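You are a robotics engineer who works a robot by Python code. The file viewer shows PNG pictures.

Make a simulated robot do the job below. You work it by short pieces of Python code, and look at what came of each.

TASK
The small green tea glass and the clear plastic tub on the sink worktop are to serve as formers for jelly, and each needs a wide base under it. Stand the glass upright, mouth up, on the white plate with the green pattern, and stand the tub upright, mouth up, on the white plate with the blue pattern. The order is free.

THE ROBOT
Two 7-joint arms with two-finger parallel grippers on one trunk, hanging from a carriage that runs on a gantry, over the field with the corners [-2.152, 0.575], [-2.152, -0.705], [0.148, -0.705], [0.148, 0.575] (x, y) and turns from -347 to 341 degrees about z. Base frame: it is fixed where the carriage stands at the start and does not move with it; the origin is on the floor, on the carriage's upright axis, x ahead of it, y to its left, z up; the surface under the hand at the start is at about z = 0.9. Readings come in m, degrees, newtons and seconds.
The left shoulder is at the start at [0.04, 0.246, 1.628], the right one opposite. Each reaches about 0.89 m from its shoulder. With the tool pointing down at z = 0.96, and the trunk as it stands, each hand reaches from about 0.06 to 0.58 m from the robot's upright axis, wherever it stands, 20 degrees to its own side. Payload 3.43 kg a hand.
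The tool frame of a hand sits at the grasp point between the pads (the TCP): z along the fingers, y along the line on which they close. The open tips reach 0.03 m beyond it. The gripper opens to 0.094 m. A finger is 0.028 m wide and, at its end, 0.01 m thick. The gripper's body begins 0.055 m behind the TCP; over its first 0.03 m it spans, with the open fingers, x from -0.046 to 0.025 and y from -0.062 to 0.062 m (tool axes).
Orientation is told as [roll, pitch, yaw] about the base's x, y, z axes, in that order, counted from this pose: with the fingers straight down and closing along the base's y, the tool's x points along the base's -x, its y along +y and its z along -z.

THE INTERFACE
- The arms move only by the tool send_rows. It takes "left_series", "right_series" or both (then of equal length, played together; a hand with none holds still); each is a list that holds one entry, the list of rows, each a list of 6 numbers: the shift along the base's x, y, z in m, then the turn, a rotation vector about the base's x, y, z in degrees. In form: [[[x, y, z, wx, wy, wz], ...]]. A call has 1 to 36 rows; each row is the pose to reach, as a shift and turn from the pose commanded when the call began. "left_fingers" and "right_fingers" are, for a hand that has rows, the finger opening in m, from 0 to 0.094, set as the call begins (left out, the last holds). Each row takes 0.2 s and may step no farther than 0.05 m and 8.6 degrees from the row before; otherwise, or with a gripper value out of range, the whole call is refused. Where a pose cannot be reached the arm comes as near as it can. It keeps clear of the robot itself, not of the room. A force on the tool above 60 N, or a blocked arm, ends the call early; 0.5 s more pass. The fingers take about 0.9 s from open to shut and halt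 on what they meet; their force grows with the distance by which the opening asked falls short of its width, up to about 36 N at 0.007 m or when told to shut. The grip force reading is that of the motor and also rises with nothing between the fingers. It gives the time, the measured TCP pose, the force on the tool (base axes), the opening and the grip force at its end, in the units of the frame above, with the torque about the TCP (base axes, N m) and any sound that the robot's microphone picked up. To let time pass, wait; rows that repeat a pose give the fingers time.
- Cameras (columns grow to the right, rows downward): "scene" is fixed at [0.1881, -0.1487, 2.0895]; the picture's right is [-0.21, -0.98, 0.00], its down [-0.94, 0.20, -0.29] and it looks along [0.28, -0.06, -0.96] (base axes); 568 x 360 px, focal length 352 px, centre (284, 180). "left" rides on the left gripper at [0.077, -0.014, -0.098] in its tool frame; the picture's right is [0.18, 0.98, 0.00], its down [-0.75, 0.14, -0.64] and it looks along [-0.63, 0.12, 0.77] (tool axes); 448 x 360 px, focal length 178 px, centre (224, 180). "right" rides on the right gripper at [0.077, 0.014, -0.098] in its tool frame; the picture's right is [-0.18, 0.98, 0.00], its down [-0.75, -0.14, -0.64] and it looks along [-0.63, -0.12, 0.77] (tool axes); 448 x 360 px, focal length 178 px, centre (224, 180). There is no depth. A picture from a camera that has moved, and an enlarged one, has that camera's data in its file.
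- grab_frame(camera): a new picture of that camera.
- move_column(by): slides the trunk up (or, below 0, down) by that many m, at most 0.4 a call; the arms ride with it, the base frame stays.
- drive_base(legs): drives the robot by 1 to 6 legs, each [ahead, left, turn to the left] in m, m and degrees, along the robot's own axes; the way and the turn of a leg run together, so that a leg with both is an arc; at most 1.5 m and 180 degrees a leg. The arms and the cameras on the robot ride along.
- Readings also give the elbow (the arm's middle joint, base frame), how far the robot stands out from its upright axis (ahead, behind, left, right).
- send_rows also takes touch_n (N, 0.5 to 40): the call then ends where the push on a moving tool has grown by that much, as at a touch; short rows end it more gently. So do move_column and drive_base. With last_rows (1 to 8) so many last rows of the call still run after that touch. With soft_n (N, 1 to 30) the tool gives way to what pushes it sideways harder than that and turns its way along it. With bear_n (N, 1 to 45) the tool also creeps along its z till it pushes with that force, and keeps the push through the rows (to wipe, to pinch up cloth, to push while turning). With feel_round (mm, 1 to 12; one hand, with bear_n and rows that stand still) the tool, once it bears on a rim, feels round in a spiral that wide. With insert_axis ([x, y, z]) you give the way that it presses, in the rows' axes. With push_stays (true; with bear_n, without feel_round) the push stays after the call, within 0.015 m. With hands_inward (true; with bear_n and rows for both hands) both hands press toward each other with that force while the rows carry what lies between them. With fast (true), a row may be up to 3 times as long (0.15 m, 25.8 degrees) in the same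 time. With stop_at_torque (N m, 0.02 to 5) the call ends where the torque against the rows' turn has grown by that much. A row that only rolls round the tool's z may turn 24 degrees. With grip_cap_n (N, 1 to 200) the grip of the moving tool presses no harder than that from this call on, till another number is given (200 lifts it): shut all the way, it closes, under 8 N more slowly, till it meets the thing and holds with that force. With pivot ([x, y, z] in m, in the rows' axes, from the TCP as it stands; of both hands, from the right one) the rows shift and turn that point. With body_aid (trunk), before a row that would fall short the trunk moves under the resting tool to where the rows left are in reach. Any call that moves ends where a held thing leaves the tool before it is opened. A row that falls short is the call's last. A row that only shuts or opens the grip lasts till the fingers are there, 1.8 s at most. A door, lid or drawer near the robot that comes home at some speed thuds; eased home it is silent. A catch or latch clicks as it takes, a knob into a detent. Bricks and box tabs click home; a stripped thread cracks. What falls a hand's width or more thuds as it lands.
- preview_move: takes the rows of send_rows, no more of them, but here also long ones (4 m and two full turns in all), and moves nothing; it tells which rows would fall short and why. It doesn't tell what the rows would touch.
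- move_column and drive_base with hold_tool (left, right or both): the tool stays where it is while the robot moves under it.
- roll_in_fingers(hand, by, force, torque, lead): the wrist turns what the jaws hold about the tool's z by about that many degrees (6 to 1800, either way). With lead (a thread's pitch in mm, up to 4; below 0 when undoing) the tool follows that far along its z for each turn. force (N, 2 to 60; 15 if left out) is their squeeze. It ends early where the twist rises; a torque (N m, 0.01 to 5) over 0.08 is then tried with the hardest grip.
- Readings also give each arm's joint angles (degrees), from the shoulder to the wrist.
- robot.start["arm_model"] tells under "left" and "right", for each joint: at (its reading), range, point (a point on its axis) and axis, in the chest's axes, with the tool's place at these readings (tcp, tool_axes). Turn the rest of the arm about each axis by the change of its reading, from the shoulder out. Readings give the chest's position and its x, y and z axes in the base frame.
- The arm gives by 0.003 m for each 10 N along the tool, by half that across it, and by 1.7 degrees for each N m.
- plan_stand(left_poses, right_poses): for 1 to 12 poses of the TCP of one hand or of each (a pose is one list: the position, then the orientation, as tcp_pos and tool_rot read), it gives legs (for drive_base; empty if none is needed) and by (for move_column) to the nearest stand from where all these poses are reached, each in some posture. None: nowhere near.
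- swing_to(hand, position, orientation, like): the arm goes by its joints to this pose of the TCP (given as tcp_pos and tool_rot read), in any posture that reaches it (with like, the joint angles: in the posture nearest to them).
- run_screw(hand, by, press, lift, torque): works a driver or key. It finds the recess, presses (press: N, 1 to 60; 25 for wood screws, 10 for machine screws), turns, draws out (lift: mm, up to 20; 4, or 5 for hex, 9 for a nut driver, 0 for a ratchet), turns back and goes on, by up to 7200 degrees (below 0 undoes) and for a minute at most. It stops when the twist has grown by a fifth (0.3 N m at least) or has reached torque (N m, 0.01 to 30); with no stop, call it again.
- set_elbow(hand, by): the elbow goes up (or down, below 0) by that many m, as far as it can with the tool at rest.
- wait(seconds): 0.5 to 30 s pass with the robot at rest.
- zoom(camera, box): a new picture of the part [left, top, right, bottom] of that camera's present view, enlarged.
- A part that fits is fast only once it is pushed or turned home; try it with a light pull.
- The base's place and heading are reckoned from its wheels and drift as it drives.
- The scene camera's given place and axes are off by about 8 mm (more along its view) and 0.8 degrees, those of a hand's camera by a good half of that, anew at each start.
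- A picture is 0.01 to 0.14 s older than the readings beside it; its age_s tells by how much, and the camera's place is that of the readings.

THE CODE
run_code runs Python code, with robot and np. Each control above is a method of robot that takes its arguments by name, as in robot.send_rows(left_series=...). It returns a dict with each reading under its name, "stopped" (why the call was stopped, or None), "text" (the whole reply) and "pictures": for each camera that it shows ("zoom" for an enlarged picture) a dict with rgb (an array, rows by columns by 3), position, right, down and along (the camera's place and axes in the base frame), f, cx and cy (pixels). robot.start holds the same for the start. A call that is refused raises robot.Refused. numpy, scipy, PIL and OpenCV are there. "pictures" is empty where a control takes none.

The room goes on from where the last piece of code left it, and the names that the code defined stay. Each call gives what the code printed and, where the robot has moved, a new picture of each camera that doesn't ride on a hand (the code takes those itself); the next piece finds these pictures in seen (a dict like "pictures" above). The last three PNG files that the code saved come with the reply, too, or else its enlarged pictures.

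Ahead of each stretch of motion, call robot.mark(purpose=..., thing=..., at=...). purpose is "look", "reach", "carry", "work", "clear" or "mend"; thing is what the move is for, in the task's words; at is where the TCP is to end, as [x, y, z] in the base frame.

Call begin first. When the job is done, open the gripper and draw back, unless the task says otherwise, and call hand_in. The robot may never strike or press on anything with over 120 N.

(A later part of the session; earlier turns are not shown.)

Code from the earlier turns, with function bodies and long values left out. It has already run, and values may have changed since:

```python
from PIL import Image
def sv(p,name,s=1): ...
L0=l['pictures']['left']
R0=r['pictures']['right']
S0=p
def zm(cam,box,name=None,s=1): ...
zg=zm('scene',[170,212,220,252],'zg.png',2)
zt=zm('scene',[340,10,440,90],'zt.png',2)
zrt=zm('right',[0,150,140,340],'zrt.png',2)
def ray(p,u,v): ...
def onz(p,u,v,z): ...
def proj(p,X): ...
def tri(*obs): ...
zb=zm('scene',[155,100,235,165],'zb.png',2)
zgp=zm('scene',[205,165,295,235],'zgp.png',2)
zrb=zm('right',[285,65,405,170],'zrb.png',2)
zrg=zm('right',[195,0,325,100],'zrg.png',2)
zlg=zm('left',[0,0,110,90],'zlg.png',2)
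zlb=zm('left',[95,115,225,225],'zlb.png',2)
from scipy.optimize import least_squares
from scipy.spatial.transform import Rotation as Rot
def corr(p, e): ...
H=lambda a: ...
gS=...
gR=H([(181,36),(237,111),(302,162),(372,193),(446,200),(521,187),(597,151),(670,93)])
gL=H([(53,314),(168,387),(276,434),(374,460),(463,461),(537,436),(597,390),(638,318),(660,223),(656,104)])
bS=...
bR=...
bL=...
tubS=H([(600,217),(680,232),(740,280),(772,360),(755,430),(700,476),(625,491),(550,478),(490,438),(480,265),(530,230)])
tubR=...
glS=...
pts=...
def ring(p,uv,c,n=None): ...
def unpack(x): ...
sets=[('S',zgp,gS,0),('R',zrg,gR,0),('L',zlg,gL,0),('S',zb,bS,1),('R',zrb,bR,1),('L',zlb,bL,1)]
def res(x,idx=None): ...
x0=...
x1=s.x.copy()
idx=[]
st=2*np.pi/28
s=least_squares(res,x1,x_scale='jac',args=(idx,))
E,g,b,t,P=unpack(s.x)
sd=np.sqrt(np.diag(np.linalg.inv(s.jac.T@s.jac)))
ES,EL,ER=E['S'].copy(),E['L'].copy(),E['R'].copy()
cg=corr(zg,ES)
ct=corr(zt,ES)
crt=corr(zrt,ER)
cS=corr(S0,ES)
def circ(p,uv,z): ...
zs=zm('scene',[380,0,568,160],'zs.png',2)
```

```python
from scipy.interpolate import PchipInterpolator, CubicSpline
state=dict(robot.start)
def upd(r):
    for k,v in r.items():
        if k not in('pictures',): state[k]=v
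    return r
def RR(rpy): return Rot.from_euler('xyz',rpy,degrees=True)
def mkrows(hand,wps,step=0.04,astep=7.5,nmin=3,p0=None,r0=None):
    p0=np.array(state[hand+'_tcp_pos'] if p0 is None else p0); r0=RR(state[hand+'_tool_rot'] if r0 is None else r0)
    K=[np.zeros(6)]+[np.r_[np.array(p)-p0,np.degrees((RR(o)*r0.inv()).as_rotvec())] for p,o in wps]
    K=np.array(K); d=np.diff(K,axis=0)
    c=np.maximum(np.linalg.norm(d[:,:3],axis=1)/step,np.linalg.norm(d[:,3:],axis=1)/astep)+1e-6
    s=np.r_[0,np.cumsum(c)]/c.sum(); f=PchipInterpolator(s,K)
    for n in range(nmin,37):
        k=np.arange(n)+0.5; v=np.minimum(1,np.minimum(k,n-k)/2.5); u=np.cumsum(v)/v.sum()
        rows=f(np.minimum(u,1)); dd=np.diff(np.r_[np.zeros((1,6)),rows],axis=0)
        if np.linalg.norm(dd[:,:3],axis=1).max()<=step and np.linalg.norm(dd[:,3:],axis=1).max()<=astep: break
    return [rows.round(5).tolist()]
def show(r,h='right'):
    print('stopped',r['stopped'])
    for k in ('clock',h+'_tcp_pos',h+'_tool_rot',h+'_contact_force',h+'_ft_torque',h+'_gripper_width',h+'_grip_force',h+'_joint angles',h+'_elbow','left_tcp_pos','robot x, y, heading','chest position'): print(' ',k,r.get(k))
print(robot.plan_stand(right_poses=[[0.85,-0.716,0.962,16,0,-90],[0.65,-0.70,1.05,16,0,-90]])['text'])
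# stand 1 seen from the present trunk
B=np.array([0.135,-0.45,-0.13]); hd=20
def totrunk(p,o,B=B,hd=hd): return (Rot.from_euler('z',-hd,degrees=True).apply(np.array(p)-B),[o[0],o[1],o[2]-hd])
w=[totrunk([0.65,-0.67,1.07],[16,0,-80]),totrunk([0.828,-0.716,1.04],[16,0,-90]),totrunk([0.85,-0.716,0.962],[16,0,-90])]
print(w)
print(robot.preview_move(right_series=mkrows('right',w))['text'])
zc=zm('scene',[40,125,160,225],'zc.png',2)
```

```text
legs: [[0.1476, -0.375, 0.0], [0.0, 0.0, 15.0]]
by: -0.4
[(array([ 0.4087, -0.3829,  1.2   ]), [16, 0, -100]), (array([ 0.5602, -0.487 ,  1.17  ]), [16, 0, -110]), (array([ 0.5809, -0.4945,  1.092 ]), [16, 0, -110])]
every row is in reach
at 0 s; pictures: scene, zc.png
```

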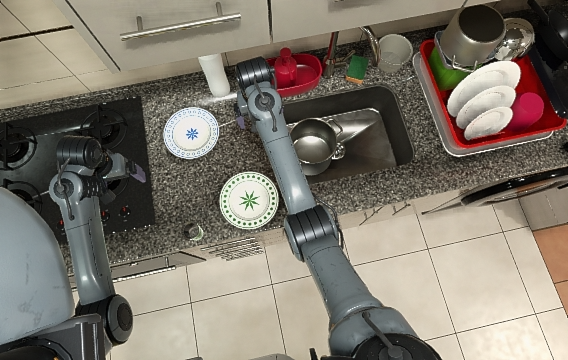

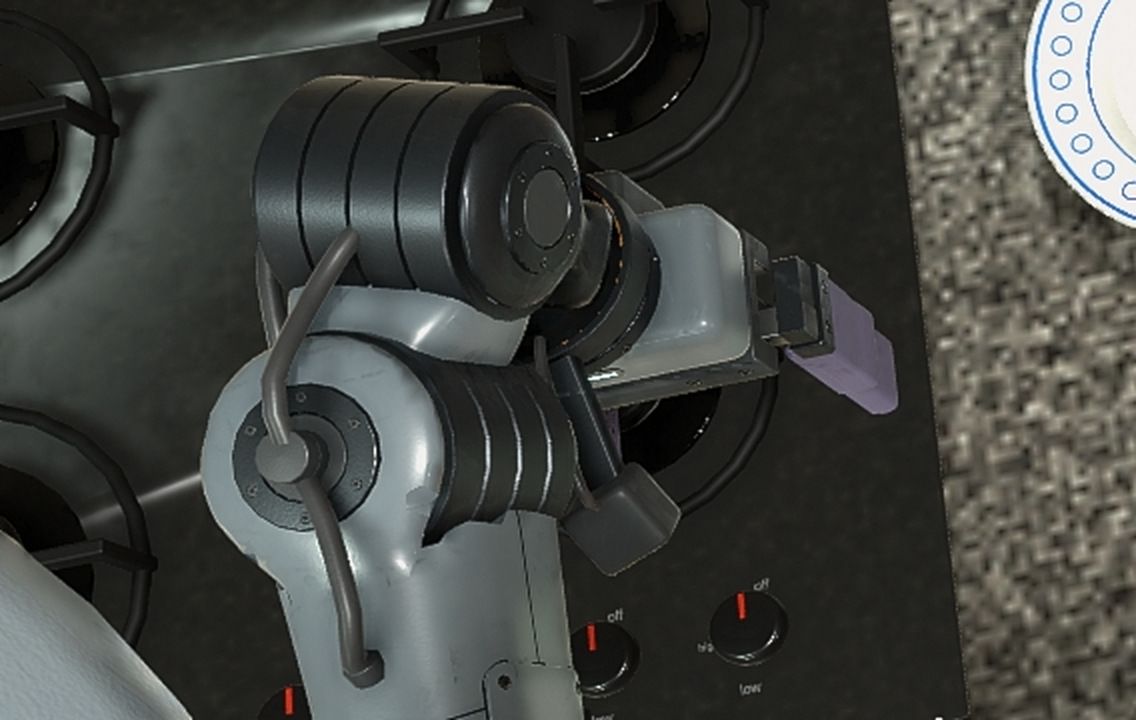

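```python
robot.mark(purpose='reach',thing='clear plastic tub',at=[0.85,-0.716,0.962])
r=upd(robot.send_rows(right_series=mkrows('right',[w[0]]),right_fingers=0.046)); show(r)
if not r['stopped']:
    r=upd(robot.move_column(by=-0.13)); show(r); print(r['text'])
```

```text
stopped None
  clock 3.7
  right_tcp_pos [0.4086, -0.3834, 1.2005]
  right_tool_rot [15.9, 0.1, -100.3]
  right_contact_force [0.3, 0.1, 0.7]
  right_ft_torque [0.02, 0.02, 0.0]
  right_gripper_width 0.046
  right_grip_force 0.0
  right_joint angles [-5.4, 2.9, 11.2, 115.5, 39.9, -96.2, 50.7]
  right_elbow [0.0402, -0.2669, 1.2878]
  left_tcp_pos [0.5452, 0.2289, 1.1852]
  robot x, y, heading [-0.001, 0.0016, 0.0]
  chest position [-0.0001, -0.0006, 1.6279]
stopped None
  clock 5.8
  right_tcp_pos [0.4088, -0.384, 1.072]
  right_tool_rot [15.8, 0.1, -100.3]
  right_contact_force [-0.4, 0.7, -0.4]
  right_ft_torque [0.01, 0.0, 0.01]
  right_gripper_width 0.046
  right_grip_force 0.0
  right_joint angles [-5.4, 3.1, 10.9, 115.5, 40.3, -96.3, 50.5]
  right_elbow [0.0374, -0.2715, 1.1574]
  left_tcp_pos [0.5448, 0.2284, 1.055]
  robot x, y, heading [-0.001, 0.0016, 0.0]
  chest position [-0.0007, 0.001, 1.4983]
clock: 5.8
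left_tcp_pos: [0.5448, 0.2284, 1.055]
left_tool_rot: [0.1, 0.0, 0.0]
left_contact_force: [-0.7, -0.1, -1.4]
left_ft_torque: [0.01, -0.01, -0.02]
left_gripper_width: 0.0939
left_grip_force: 0.0
left_joint angles: [20.8, -3.3, 5.1, 82.6, -20.7, -103.9, 16.6]
left_elbow: [0.1878, 0.2289, 1.1899]
right_tcp_pos: [0.4088, -0.384, 1.072]
right_tool_rot: [15.8, 0.1, -100.3]
right_contact_force: [-0.4, 0.7, -0.4]
right_ft_torque: [0.01, 0.0, 0.01]
right_gripper_width: 0.046
right_grip_force: 0.0
right_joint angles: [-5.4, 3.1, 10.9, 115.5, 40.3, -96.3, 50.5]
right_elbow: [0.0374, -0.2715, 1.1574]
trunk travel left (down, up): [-0.651, 0.13]
robot x, y, heading: [-0.001, 0.0016, 0.0]
stands out: [0.592, 0.094, 0.307, 0.432]
chest position: [-0.0007, 0.001, 1.4983]
chest axes: [[1.0, 0.0, 0.0], [0.0, 1.0, 0.0001], [0.0, -0.0001, 1.0]]
at 6 s; pictures: scene
```

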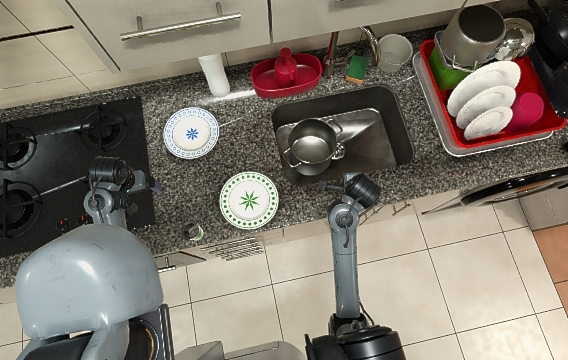

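```python
R1=robot.grab_frame(camera='right')['pictures']['right']; sv(R1,'r1.png',2)
print({k:v for k,v in seen['scene'].items() if k!='rgb'})
a=Rot.from_euler('z',-10,degrees=True).apply([0.135,-0.45,0])/0.9949
r=upd(robot.drive_base(legs=[[float(a[0]),float(a[1]),20]])); print(r['text'])
R2=robot.grab_frame(camera='right')['pictures']['right']; sv(R2,'r2.png',2)
L2=robot.grab_frame(camera='left')['pictures']['left']
S2=robot.grab_frame(camera='scene')['pictures']['scene']; sv(S2,'s2.png',2.5)
print({k:v for k,v in S2.items() if k!='rgb'})
```

```text
{'position': array([ 0.1881, -0.1487,  2.0895]), 'right': array([-0.2107, -0.9775,  0.    ]), 'down': array([-0.9367,  0.2019, -0.2859]), 'along': array([ 0.2795, -0.0602, -0.9583]), 'f': 352.5, 'cx': 284.0, 'cy': 180.0, 'age_s': 0.118}
clock: 8.7
left_tcp_pos: [0.5684, -0.0511, 1.055]
left_tool_rot: [0.0, 0.0, 20.2]
left_contact_force: [-0.8, -0.1, -0.4]
left_ft_torque: [0.01, 0.0, -0.01]
left_gripper_width: 0.0939
left_grip_force: 0.1
left_joint angles: [20.8, -3.3, 5.0, 82.4, -20.7, -103.8, 16.6]
left_elbow: [0.2348, -0.1713, 1.1921]
right_tcp_pos: [0.6488, -0.6715, 1.0711]
right_tool_rot: [15.9, 0.2, -80.0]
right_contact_force: [-0.3, 0.4, 0.4]
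right_ft_torque: [0.0, 0.01, 0.0]
right_gripper_width: 0.046
right_grip_force: 0.0
right_joint angles: [-5.4, 3.0, 11.0, 115.4, 40.3, -96.2, 50.5]
right_elbow: [0.2652, -0.6876, 1.16]
trunk travel left (down, up): [-0.651, 0.13]
robot x, y, heading: [0.135, -0.4527, 20.0]
stands out: [0.592, 0.094, 0.307, 0.432]
chest position: [0.1349, -0.4523, 1.4984]
chest axes: [[0.9392, 0.3435, 0.0], [-0.3435, 0.9392, 0.0004], [0.0001, -0.0004, 1.0]]
{'position': array([ 0.1881, -0.1487,  2.0895]), 'right': array([-0.2107, -0.9775,  0.    ]), 'down': array([-0.9367,  0.2019, -0.2859]), 'along': array([ 0.2795, -0.0602, -0.9583]), 'f': 352.5, 'cx': 284.0, 'cy': 180.0, 'age_s': 0.103}
at 9 s; pictures: scene, r1.png, r2.png, s2.png
```

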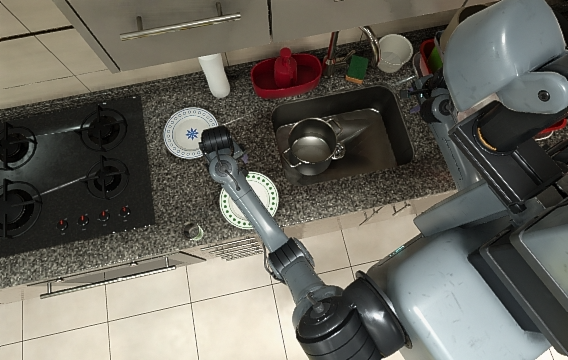

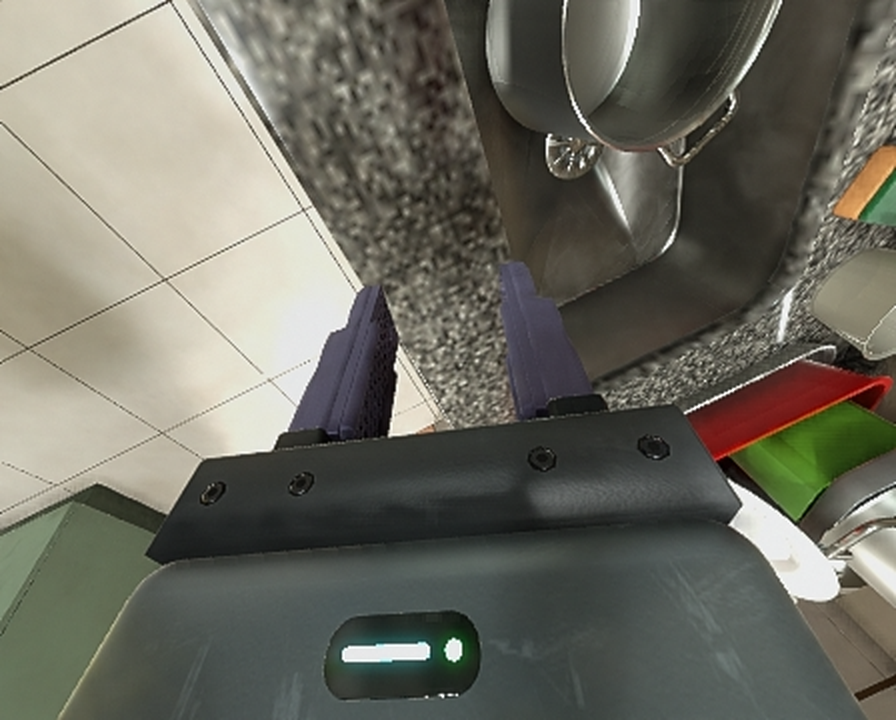

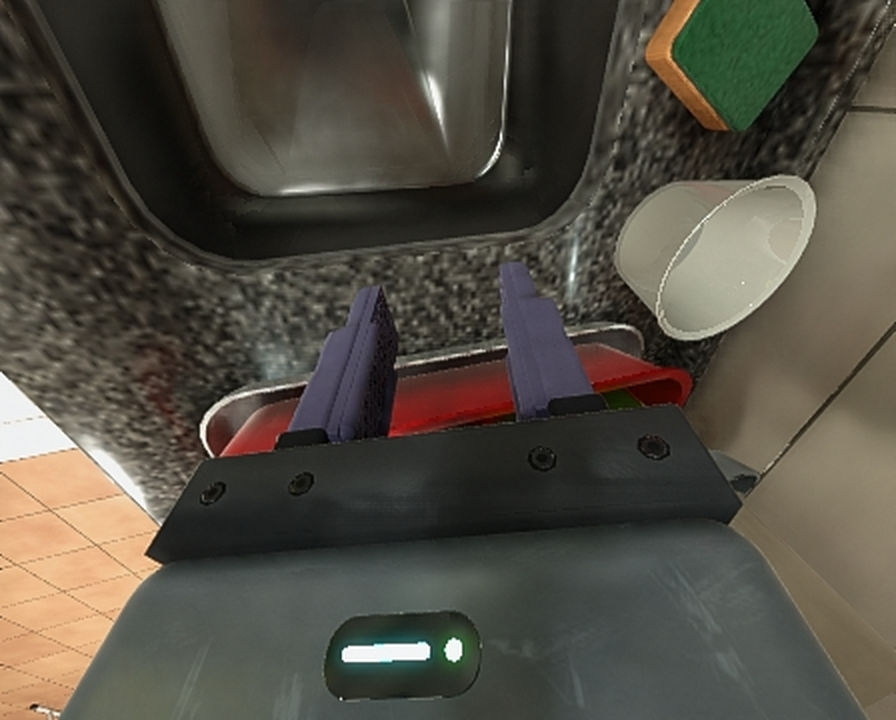

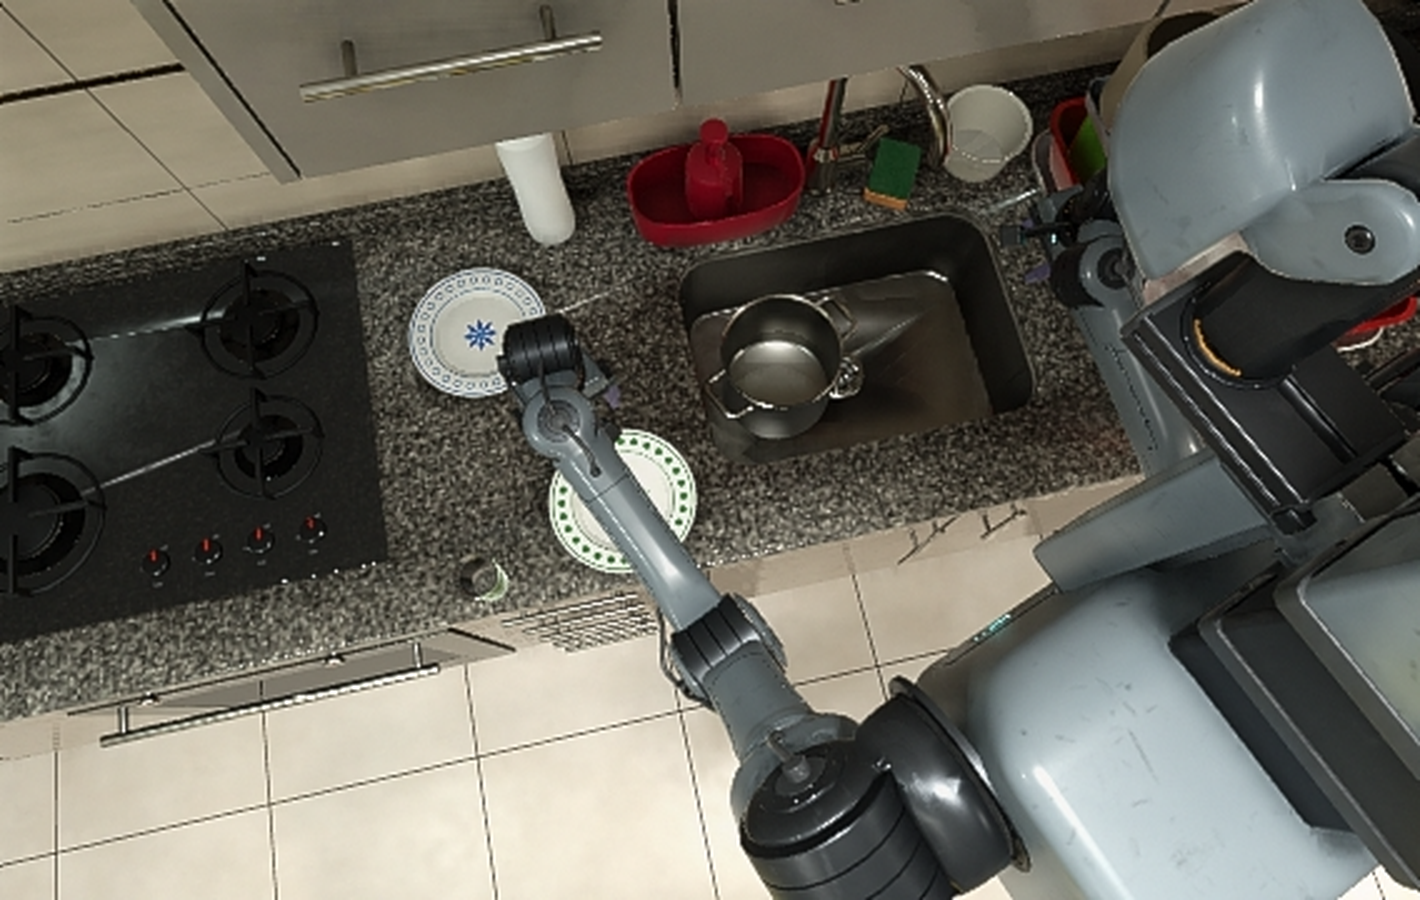

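```python
from PIL import ImageDraw
def C3(c,z,r,n=48):
    a=np.linspace(0,2*np.pi,n,endpoint=False); return np.c_[c[0]+r*np.cos(a),c[1]+r*np.sin(a),np.full(n,z)]
def over(p,Ps,name,s=2):
    im=Image.fromarray(p['rgb']); im=im.resize((int(im.width*s),int(im.height*s)),Image.LANCZOS); d=ImageDraw.Draw(im)
    for P,col in zip(Ps,['red','blue','lime','magenta','cyan','yellow']):
        for u,v in proj(p,P)*s: d.ellipse([u-1.5,v-1.5,u+1.5,v+1.5],fill=col)
    im.save(name)
z2=zm('right',[295,75,425,180]); c2=corr(z2,ER)
over(c2,[C3((.9076,-.7162),.979,.0658),C3((.9076,-.7162),.9,.0476)],'o2.png')
over(corr(L2,EL),[C3((.7685,.0752),.917,.0833,28),[[.768,.075,.905]]],'ol2.png')
c1=corr(R1,ER)
print('box corner',tri((corr(zs,ES),590/2,305/2),(c1,803/2,530/2)))
print('pot handle',tri((corr(zs,ES),620/2,300/2),(c1,830/2,555/2)))
print('red corner',tri((ct,860/2,300/2),(c1,890/2,383/2)))
z3=zm('scene',[385,55,475,130]); c3=corr(z3,ES)
def toolpts(h,P):
    M=RR(state[h+'_tool_rot']).as_matrix()@np.diag([-1,1,-1]); return np.array(state[h+'_tcp_pos'])+np.array(P)@M.T
over(c3,[toolpts('right',[[sx*.011,sy*.023,.03] for sx in(-1,1) for sy in(-1,1)]),toolpts('right',[[.077,.014,-.098]])],'o3.png')
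```

```text
box corner (array([ 0.6975, -0.807 ,  1.0955]), [0.0299, 0.0299])
pot handle (array([ 0.6909, -0.8107,  1.1207]), [0.0223, 0.0223])
red corner (array([ 0.8982, -0.8139,  0.9953]), [0.0007, 0.0007])
at 9 s; pictures: o2.png, ol2.png, o3.png
```

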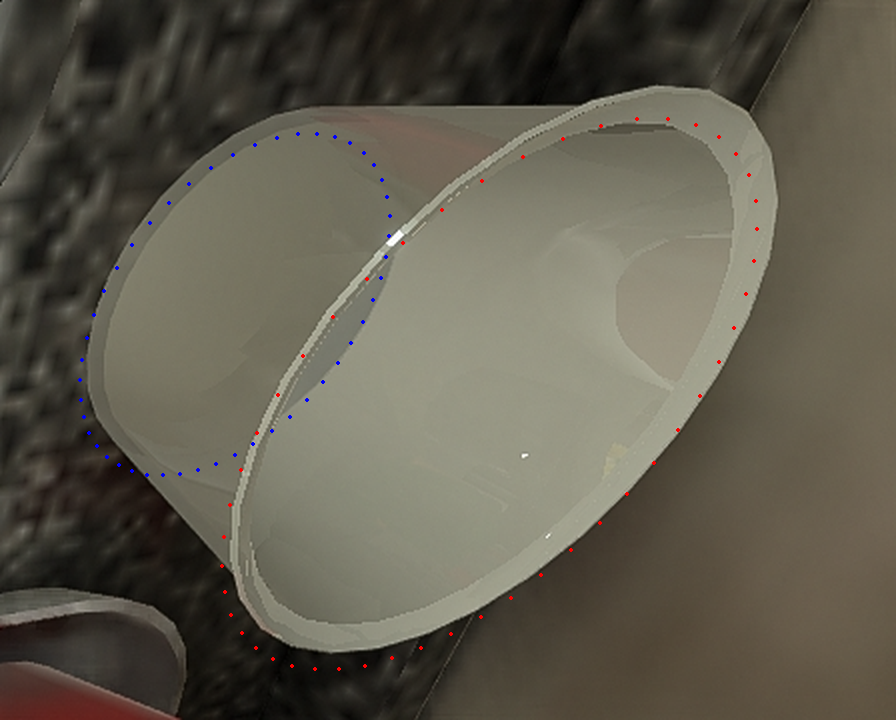

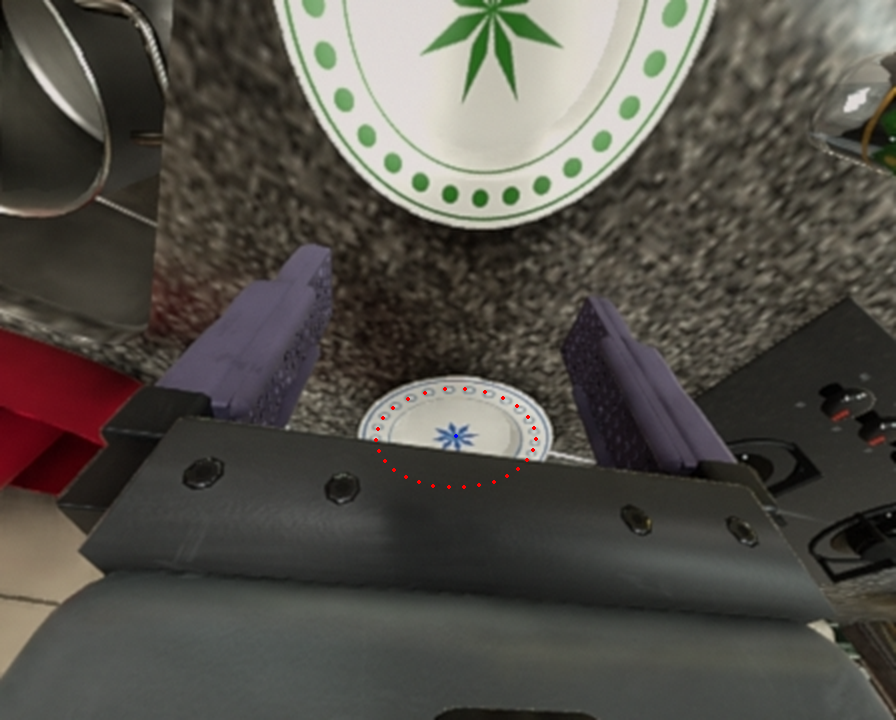

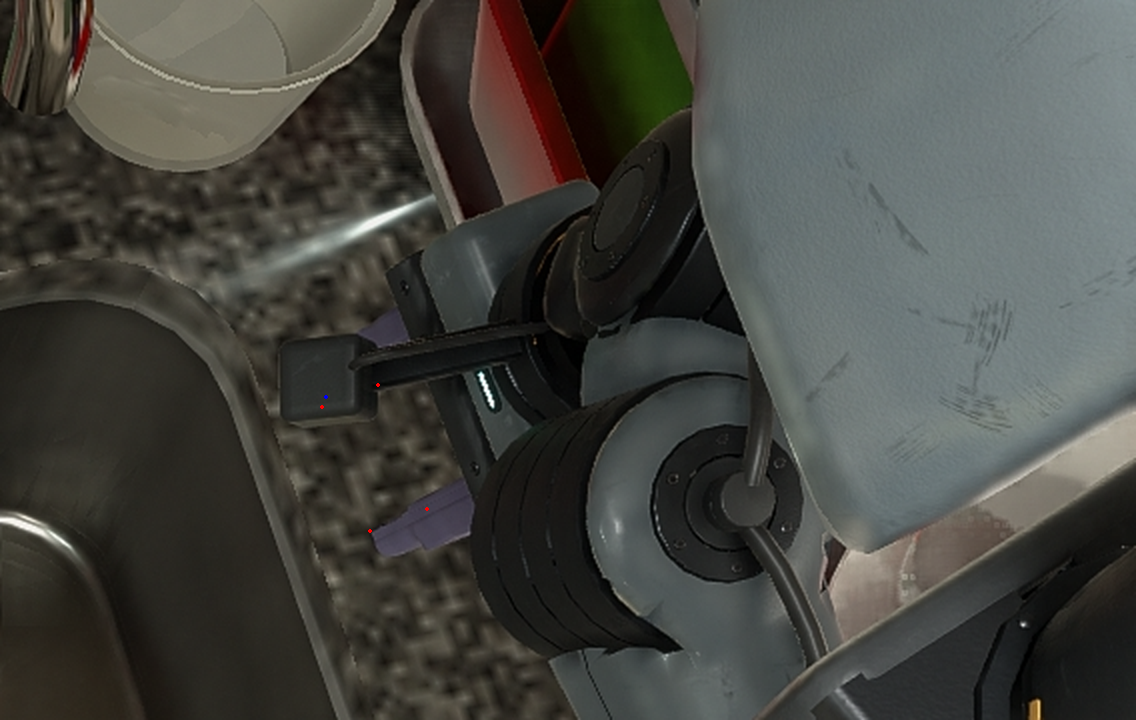

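```python
rim2=H([(660,86),(712,90),(750,110),(772,150),(778,200),(768,265),(746,328),(715,388),(675,440),(625,495),(570,545),(510,590),(450,625),(390,647),(335,652),(290,646),(260,627),(238,585),(230,540),(235,490),(255,425),(290,358),(335,292),(388,234),(450,185),(520,137),(590,101)])
base2=H([(315,107),(265,117),(215,145),(165,190),(125,243),(98,300),(87,355),(92,400)])
def fres(x,p=c2):
    return np.r_[ring(p,rim2,[x[0],x[1],x[2],x[3]]),ring(p,base2,[x[0],x[1],0.9,x[4]])]
s=least_squares(fres,[.907,-.716,.979,.066,.047],x_scale='jac'); print(s.x,s.cost)
cz=corr(zs,ES)
Z=np.arange(1.0,1.25,0.02)
over(c1,[[onz(cz,u/2,v/2,z) for z in Z] for u,v in [(590,305),(620,300),(540,160),(597,470)]],'ep.png',3)
im=Image.open('ep.png').crop((950,480,1344,1000)); im.resize((im.width*2,im.height*2),Image.LANCZOS).save('ep.png')
for u,v in [(590,305),(620,300),(540,160),(597,470),(562,190)]: print([onz(cz,u/2,v/2,z).round(3) for z in (1.0,1.04,1.08,1.12)])
```

```text
[ 0.9078 -0.7104  0.9795  0.0667  0.0477] 29.956386401869366
[array([ 0.78 , -0.862,  1.   ]), array([ 0.758, -0.835,  1.04 ]), array([ 0.736, -0.809,  1.08 ]), array([ 0.714, -0.783,  1.12 ])]
[array([ 0.779, -0.886,  1.   ]), array([ 0.757, -0.859,  1.04 ]), array([ 0.735, -0.832,  1.08 ]), array([ 0.713, -0.805,  1.12 ])]
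[array([ 0.917, -0.868,  1.   ]), array([ 0.89 , -0.842,  1.04 ]), array([ 0.863, -0.815,  1.08 ]), array([ 0.836, -0.789,  1.12 ])]
[array([ 0.641, -0.817,  1.   ]), array([ 0.624, -0.793,  1.04 ]), array([ 0.608, -0.768,  1.08 ]), array([ 0.591, -0.744,  1.12 ])]
[array([ 0.886, -0.876,  1.   ]), array([ 0.86 , -0.849,  1.04 ]), array([ 0.834, -0.822,  1.08 ]), array([ 0.809, -0.796,  1.12 ])]
at 9 s; pictures: ep.png
```

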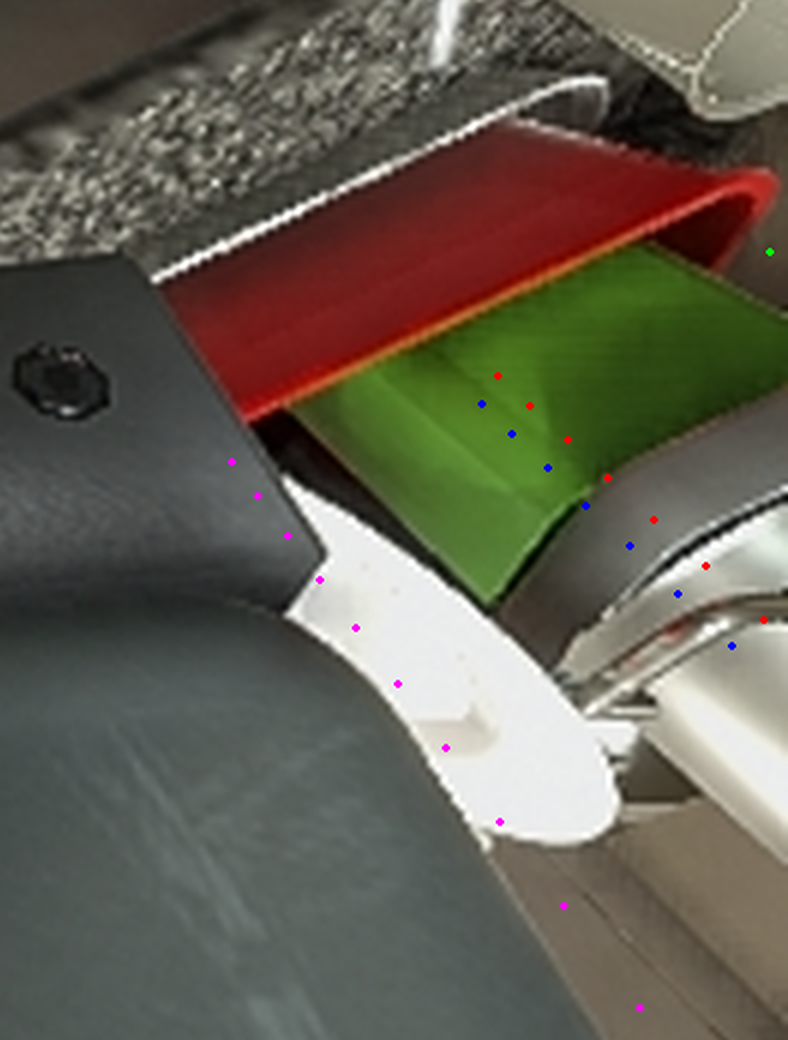

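```python
AM=robot.start['arm_model']
def fk(h,q,cp=None,ca=None):
    m=AM[h]; P=np.array(m['point']+[m['tcp']],float); A=np.array(m['axis'],float); T=np.array(m['tool_axes'],float)
    for i in range(7):
        Rm=Rot.from_rotvec(A[i]*np.radians(q[i]-m['at'][i]))
        P[i+1:]=P[i]+Rm.apply(P[i+1:]-P[i]); A[i:]=Rm.apply(A[i:]); T=Rm.apply(T)
    cp=np.array(state['chest position'] if cp is None else cp); ca=np.array(state['chest axes'] if ca is None else ca)
    return cp+P@ca,A@ca,T@ca
def sim(h,rows,q=None):
    q=np.array(state[h+'_joint angles'] if q is None else q,float); P0,_,T0=fk(h,q); out=[]
    for row in rows[0]:
        pt=P0[-1]+row[:3]; Tt=Rot.from_rotvec(np.radians(row[3:])).apply(T0)
        for it in range(8):
            P,A,T=fk(h,q); e=np.r_[pt-P[-1],Rot.from_matrix(Tt.T@T).as_rotvec()]
            J=np.r_[np.cross(A,P[-1]-P[:7]).T,A.T]; q+=np.degrees(np.linalg.pinv(J)@e)
        out.append((q.copy(),P))
    return out
print(fk('right',state['right_joint angles'])[0])
G=np.array([0.8502,-0.7115,0.962]); ax=np.array([np.sin(np.radians(16)),0,-np.cos(np.radians(16))])
pre=G-0.072*ax; print(pre)
rows=mkrows('right',[([0.72,-0.707,1.058],[16,0,-87]),([0.80,-0.7115,1.045],[16,0,-90]),(pre,[16,0,-90])],step=0.03)
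for q,P in sim('right',rows): print(q.round(0),P[3].round(3),P[4].round(3),P[5].round(3))
print(robot.preview_move(right_series=rows)['text'])
```

```text
[[ 0.232  -0.6012  1.4983]
 [ 0.257  -0.6698  1.4983]
 [ 0.2499 -0.678   1.3973]
 [ 0.264  -0.6923  1.1589]
 [ 0.5354 -0.6425  1.2293]
 [ 0.5984 -0.6817  1.2538]
 [ 0.6132 -0.679   1.2009]
 [ 0.6496 -0.6725  1.0711]]
[ 0.8304 -0.7115  1.0312]
[ -5.   3.  12. 115.  40. -96.  50.] [ 0.268 -0.691  1.159] [ 0.54  -0.644  1.229] [ 0.603 -0.684  1.253]
[ -3.   3.  13. 112.  40. -95.  50.] [ 0.28  -0.688  1.159] [ 0.554 -0.65   1.227] [ 0.615 -0.692  1.25 ]
[  1.   3.  16. 107.  40. -94.  50.] [ 0.301 -0.682  1.161] [ 0.578 -0.658  1.224] [ 0.637 -0.703  1.246]
[  5.   3.  17. 102.  40. -93.  49.] [ 0.323 -0.676  1.165] [ 0.602 -0.662  1.222] [ 0.66  -0.709  1.242]
[  9.   4.  18.  97.  40. -91.  50.] [ 0.346 -0.67   1.17 ] [ 0.626 -0.663  1.221] [ 0.685 -0.711  1.238]
[ 14.   4.  19.  91.  39. -89.  50.] [ 0.37  -0.664  1.177] [ 0.652 -0.663  1.22 ] [ 0.71  -0.712  1.235]
[ 18.   4.  21.  84.  38. -86.  50.] [ 0.394 -0.657  1.187] [ 0.677 -0.662  1.219] [ 0.736 -0.712  1.23 ]
[ 23.   4.  23.  78.  36. -83.  50.] [ 0.416 -0.649  1.198] [ 0.7   -0.663  1.217] [ 0.76  -0.712  1.223]
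[ 25.   4.  24.  73.  35. -80.  51.] [ 0.429 -0.645  1.206] [ 0.713 -0.663  1.213] [ 0.774 -0.712  1.216]
[ 26.   4.  25.  71.  34. -79.  51.] [ 0.434 -0.644  1.209] [ 0.718 -0.663  1.212] [ 0.779 -0.712  1.214]
every row is in reach
at 9 s; pictures: scene
```

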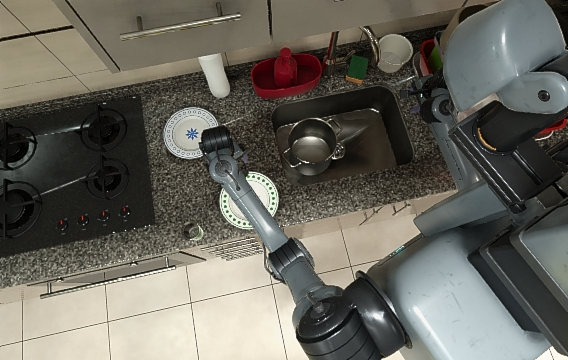

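```python
robot.mark(purpose='reach',thing='clear plastic tub',at=G.tolist())
r=upd(robot.send_rows(right_series=rows)); show(r)
R3=robot.grab_frame(camera='right')['pictures']['right']; c4=corr(R3,ER)
tips=toolpts('right',[[sx*.011,sy*.023,.03] for sx in(-1,1) for sy in(-1,1)])
over(c4,[C3((.9078,-.7104),.9795,.0667),C3((.9078,-.7104),.9,.0476),tips],'o4.png')
z5=zm('scene',[345,10,465,110],'z5.png',2)
```

```text
stopped None
  clock 11.2
  right_tcp_pos [0.8301, -0.7126, 1.0322]
  right_tool_rot [15.9, -0.1, -90.1]
  right_contact_force [-0.8, -1.0, 0.9]
  right_ft_torque [0.0, 0.05, -0.03]
  right_gripper_width 0.046
  right_grip_force 0.2
  right_joint angles [26.1, 4.0, 24.5, 71.7, 34.4, -79.3, 50.6]
  right_elbow [0.4353, -0.643, 1.2091]
  left_tcp_pos [0.5676, -0.0509, 1.0558]
  robot x, y, heading [0.1352, -0.453, 20.0]
  chest position [0.135, -0.4525, 1.4999]
at 11 s; pictures: scene, o4.png, z5.png
```

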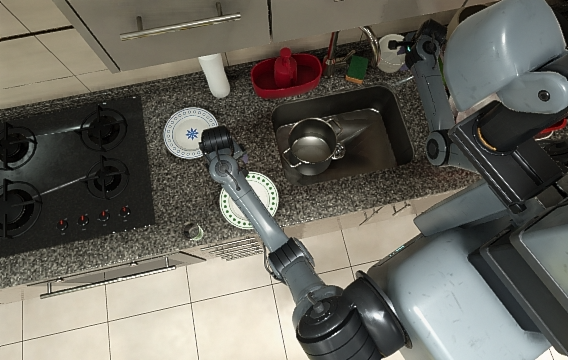

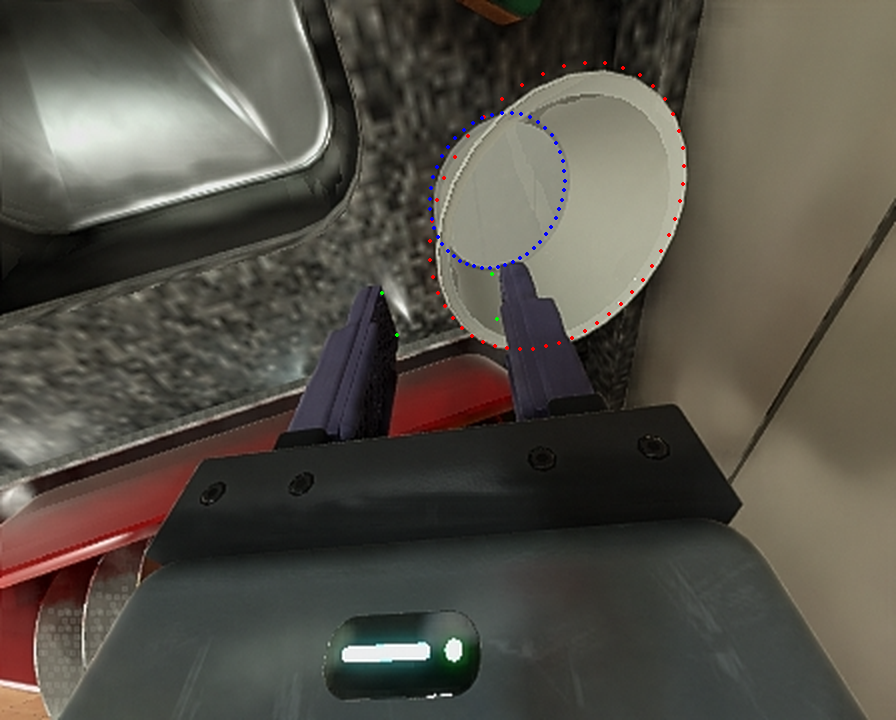

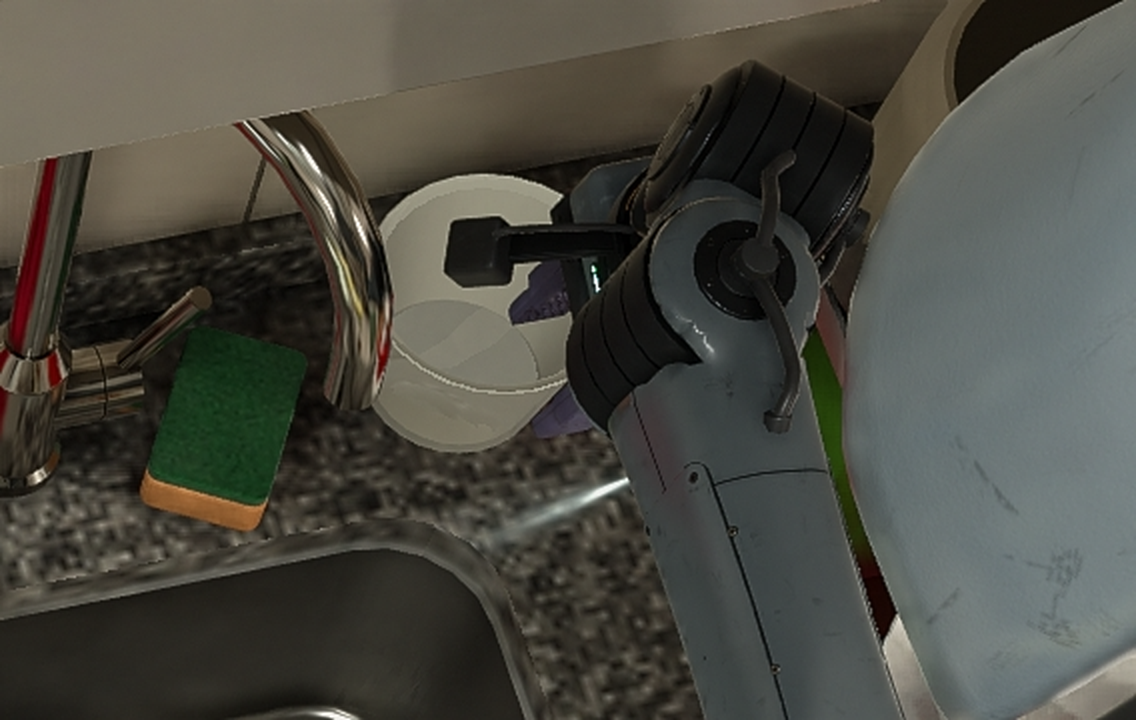

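```python
from scipy.ndimage import map_coordinates
def edgepts(p,P3,w=14,sign=1,thr=12):
    g=p['rgb'].astype(float).mean(2); uv=proj(p,P3); c=uv.mean(0); out=[]
    for i in range(len(uv)):
        t=uv[(i+1)%len(uv)]-uv[i-1]; n=np.array([t[1],-t[0]]); n/=np.linalg.norm(n)
        if n@(uv[i]-c)<0: n=-n
        s=np.arange(-w,w+.01,.25); Q=uv[i]+s[:,None]*n
        v=map_coordinates(g,[Q[:,1]-.5,Q[:,0]-.5],order=1,mode='nearest'); d=sign*(v[:-8]-v[8:])
        k=d.argmax()
        if d[k]>thr: out.append(Q[k+4])
    return np.array(out)
z6=zm('right',[190,20,370,190]); c6=corr(z6,ER)
e6=edgepts(c6,C3((.909,-.713),.978,.066),w=8,thr=25); print(len(e6))
def f2(x):
    return np.r_[ring(c6,e6,x[:4]),ring(c2,rim2,x[:4])/2]
s=least_squares(f2,[.909,-.713,.978,.066],x_scale='jac',loss='soft_l1'); print(s.x,s.cost); tb=s.x
over(c6,[C3(tb,tb[2],tb[3]),C3(tb,.9,.047),[onz(c6,u,v,.978) for u,v in e6]],'o6.png')
z7=zm('right',[160,120,290,220],'z7.png',2)
```

```text
43
[ 0.9122 -0.7148  0.9763  0.068 ] 35.28715351120659
at 11 s; pictures: o6.png, z7.png
```

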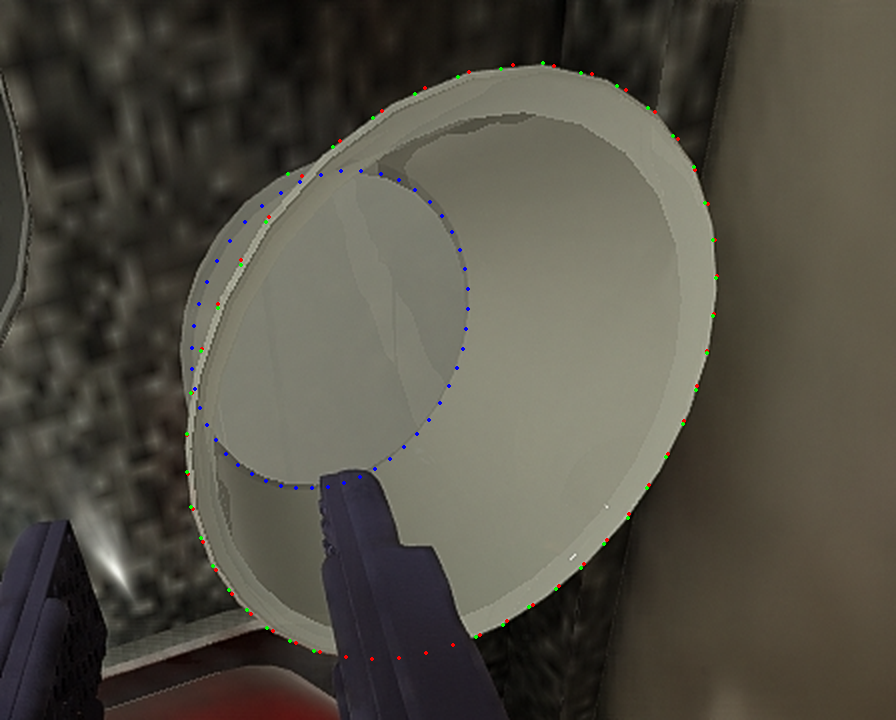

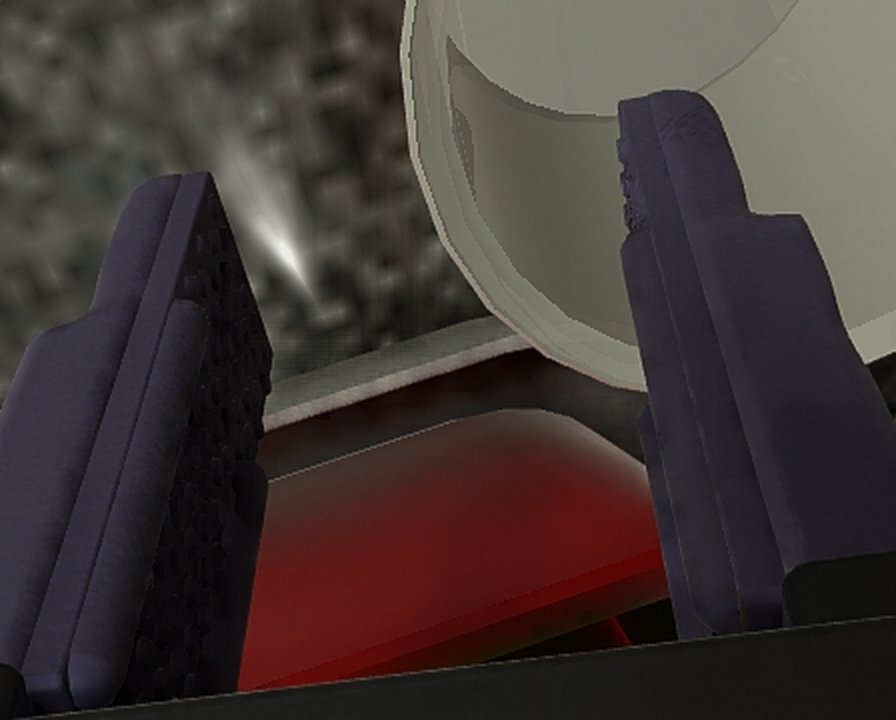

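```python
G=np.array([0.852,-0.7135,0.961])
robot.mark(purpose='reach',thing='clear plastic tub',at=G.tolist())
r=upd(robot.send_rows(right_series=mkrows('right',[(G,[16,0,-90])],step=0.018))); show(r)
if not r['stopped'] and np.linalg.norm(r['right_contact_force'])<4:
    r=upd(robot.send_rows(right_series=[[[0]*6]],right_fingers=0.0,grip_cap_n=15)); show(r)
z8=zm('right',[170,0,448,200]); c8=corr(z8,ER)
over(c8,[C3(tb,tb[2],tb[3]),C3(tb,.9,.047)],'o8.png')
z9=zm('scene',[345,10,465,110]); over(corr(z9,ES),[C3((.9076,-.7162),.979,.0658),C3((.9076,-.7162),.9,.0476)],'o9.png')
```

```text
stopped None
  clock 13.0
  right_tcp_pos [0.8541, -0.7124, 0.9611]
  right_tool_rot [16.0, -0.1, -90.1]
  right_contact_force [0.4, -0.3, 0.3]
  right_ft_torque [-0.01, -0.03, -0.02]
  right_gripper_width 0.046
  right_grip_force 0.0
  right_joint angles [32.9, 3.9, 33.1, 51.9, 25.8, -63.6, 52.9]
  right_elbow [0.4621, -0.6379, 1.2299]
  left_tcp_pos [0.5677, -0.0509, 1.0558]
  robot x, y, heading [0.1352, -0.453, 20.0]
  chest position [0.135, -0.4525, 1.4999]
stopped None
  clock 15.3
  right_tcp_pos [0.8543, -0.7123, 0.9606]
  right_tool_rot [16.0, -0.1, -90.1]
  right_contact_force [-0.5, 0.5, 0.3]
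  right_ft_torque [0.02, 0.01, -0.01]
  right_gripper_width 0.009
  right_grip_force 15.2
  right_joint angles [32.9, 3.9, 33.2, 51.6, 25.7, -63.4, 52.9]
  right_elbow [0.4621, -0.6379, 1.2299]
  left_tcp_pos [0.5677, -0.0509, 1.0559]
  robot x, y, heading [0.1352, -0.453, 20.0]
  chest position [0.135, -0.4525, 1.4999]
at 15 s; pictures: scene, o8.png, o9.png
```

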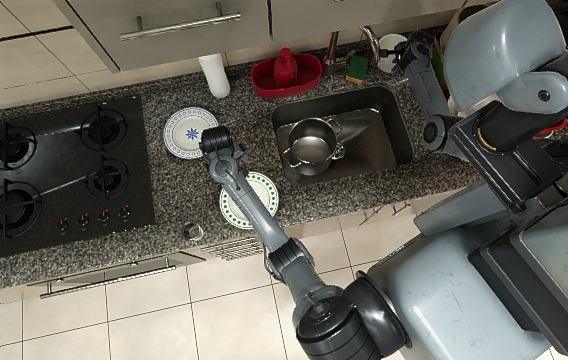

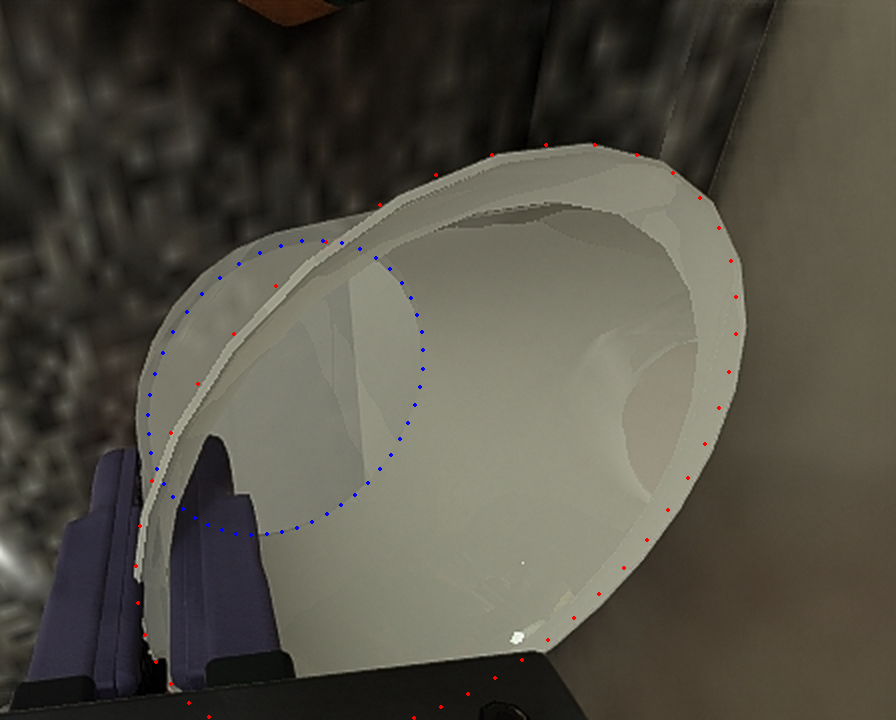

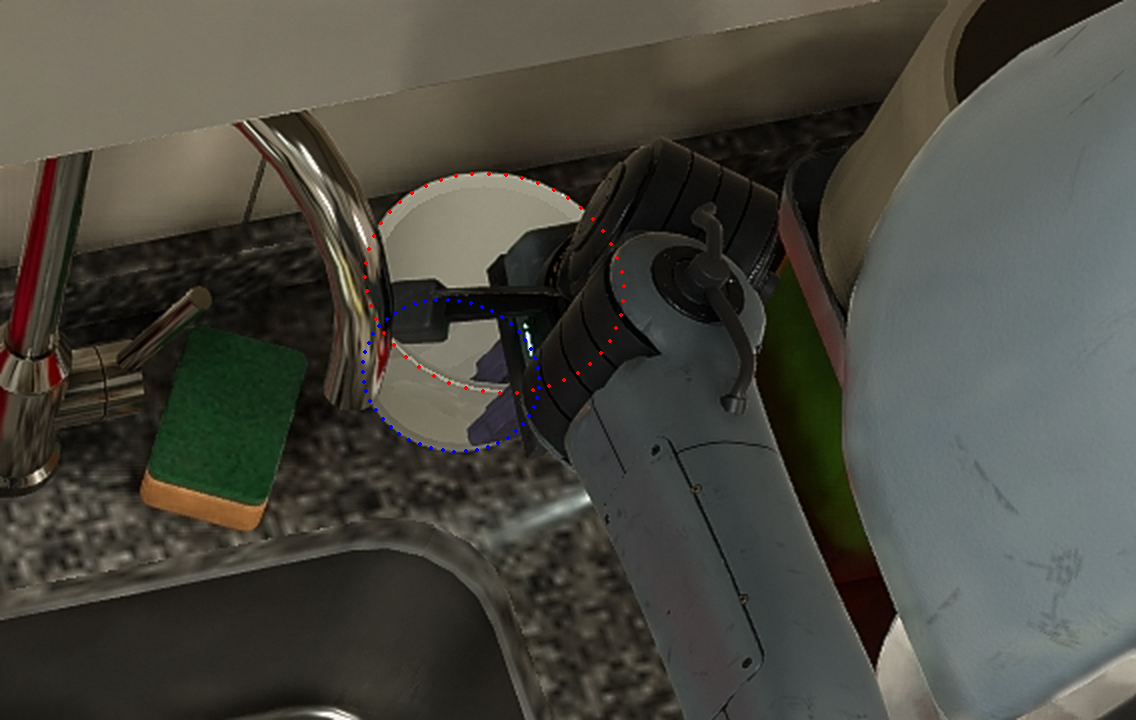

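```python
grip_state=dict(state)
robot.mark(purpose='carry',thing='clear plastic tub',at=[0.711,0.063,0.966])
rows=mkrows('right',[([0.848,-0.7125,0.995],[16,0,-90]),([0.80,-0.7125,1.028],[16,0,-90]),([0.72,-0.71,1.038],[16,0,-89]),([0.655,-0.695,1.04],[16,0,-85])],step=0.03)
for q,P in sim('right',rows)[::2]: print(q.round(0),P[3].round(3),P[4].round(3),P[5].round(3))
r=upd(robot.send_rows(right_series=rows)); show(r)
z10=zm('right',[170,0,448,200]); c10=corr(z10,ER)
def ride(P,s0=None,s1=None,h='right'):
    s0=s0 or grip_state; s1=s1 or state
    return (RR(s1[h+'_tool_rot'])*RR(s0[h+'_tool_rot']).inv()).apply(np.array(P)-s0[h+'_tcp_pos'])+s1[h+'_tcp_pos']
over(c10,[ride(C3(tb,tb[2],tb[3])),ride(C3(tb,.9,.047))],'o10.png')
```

```text
[ 33.   4.  33.  53.  26. -65.  53.] [ 0.462 -0.637  1.23 ] [ 0.738 -0.669  1.166] [ 0.801 -0.712  1.149]
[ 29.   3.  29.  63.  31. -72.  50.] [ 0.446 -0.636  1.219] [ 0.728 -0.665  1.192] [ 0.79  -0.712  1.185]
[ 20.   2.  24.  79.  37. -81.  48.] [ 0.402 -0.644  1.193] [ 0.686 -0.661  1.207] [ 0.745 -0.712  1.211]
[ 12.   1.  21.  92.  41. -86.  48.] [ 0.355 -0.655  1.174] [ 0.638 -0.659  1.208] [ 0.695 -0.711  1.219]
[  3.   0.  19. 102.  42. -89.  47.] [ 0.307 -0.664  1.163] [ 0.588 -0.657  1.207] [ 0.645 -0.709  1.222]
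[ -3.  -1.  17. 109.  43. -90.  46.] [ 0.268 -0.667  1.16 ] [ 0.548 -0.651  1.207] [ 0.607 -0.7    1.223]
stopped None
  clock 18.2
  right_tcp_pos [0.6551, -0.6958, 1.04]
  right_tool_rot [16.1, -0.1, -85.0]
  right_contact_force [0.0, -0.1, -0.1]
  right_ft_torque [0.04, 0.03, 0.0]
  right_gripper_width 0.009
  right_grip_force 15.1
  right_joint angles [-3.8, -1.0, 16.1, 110.2, 43.3, -90.3, 45.7]
  right_elbow [0.2662, -0.6716, 1.1585]
  left_tcp_pos [0.5677, -0.051, 1.0558]
  robot x, y, heading [0.1352, -0.453, 20.0]
  chest position [0.135, -0.4526, 1.4999]
at 18 s; pictures: scene, o10.png
```

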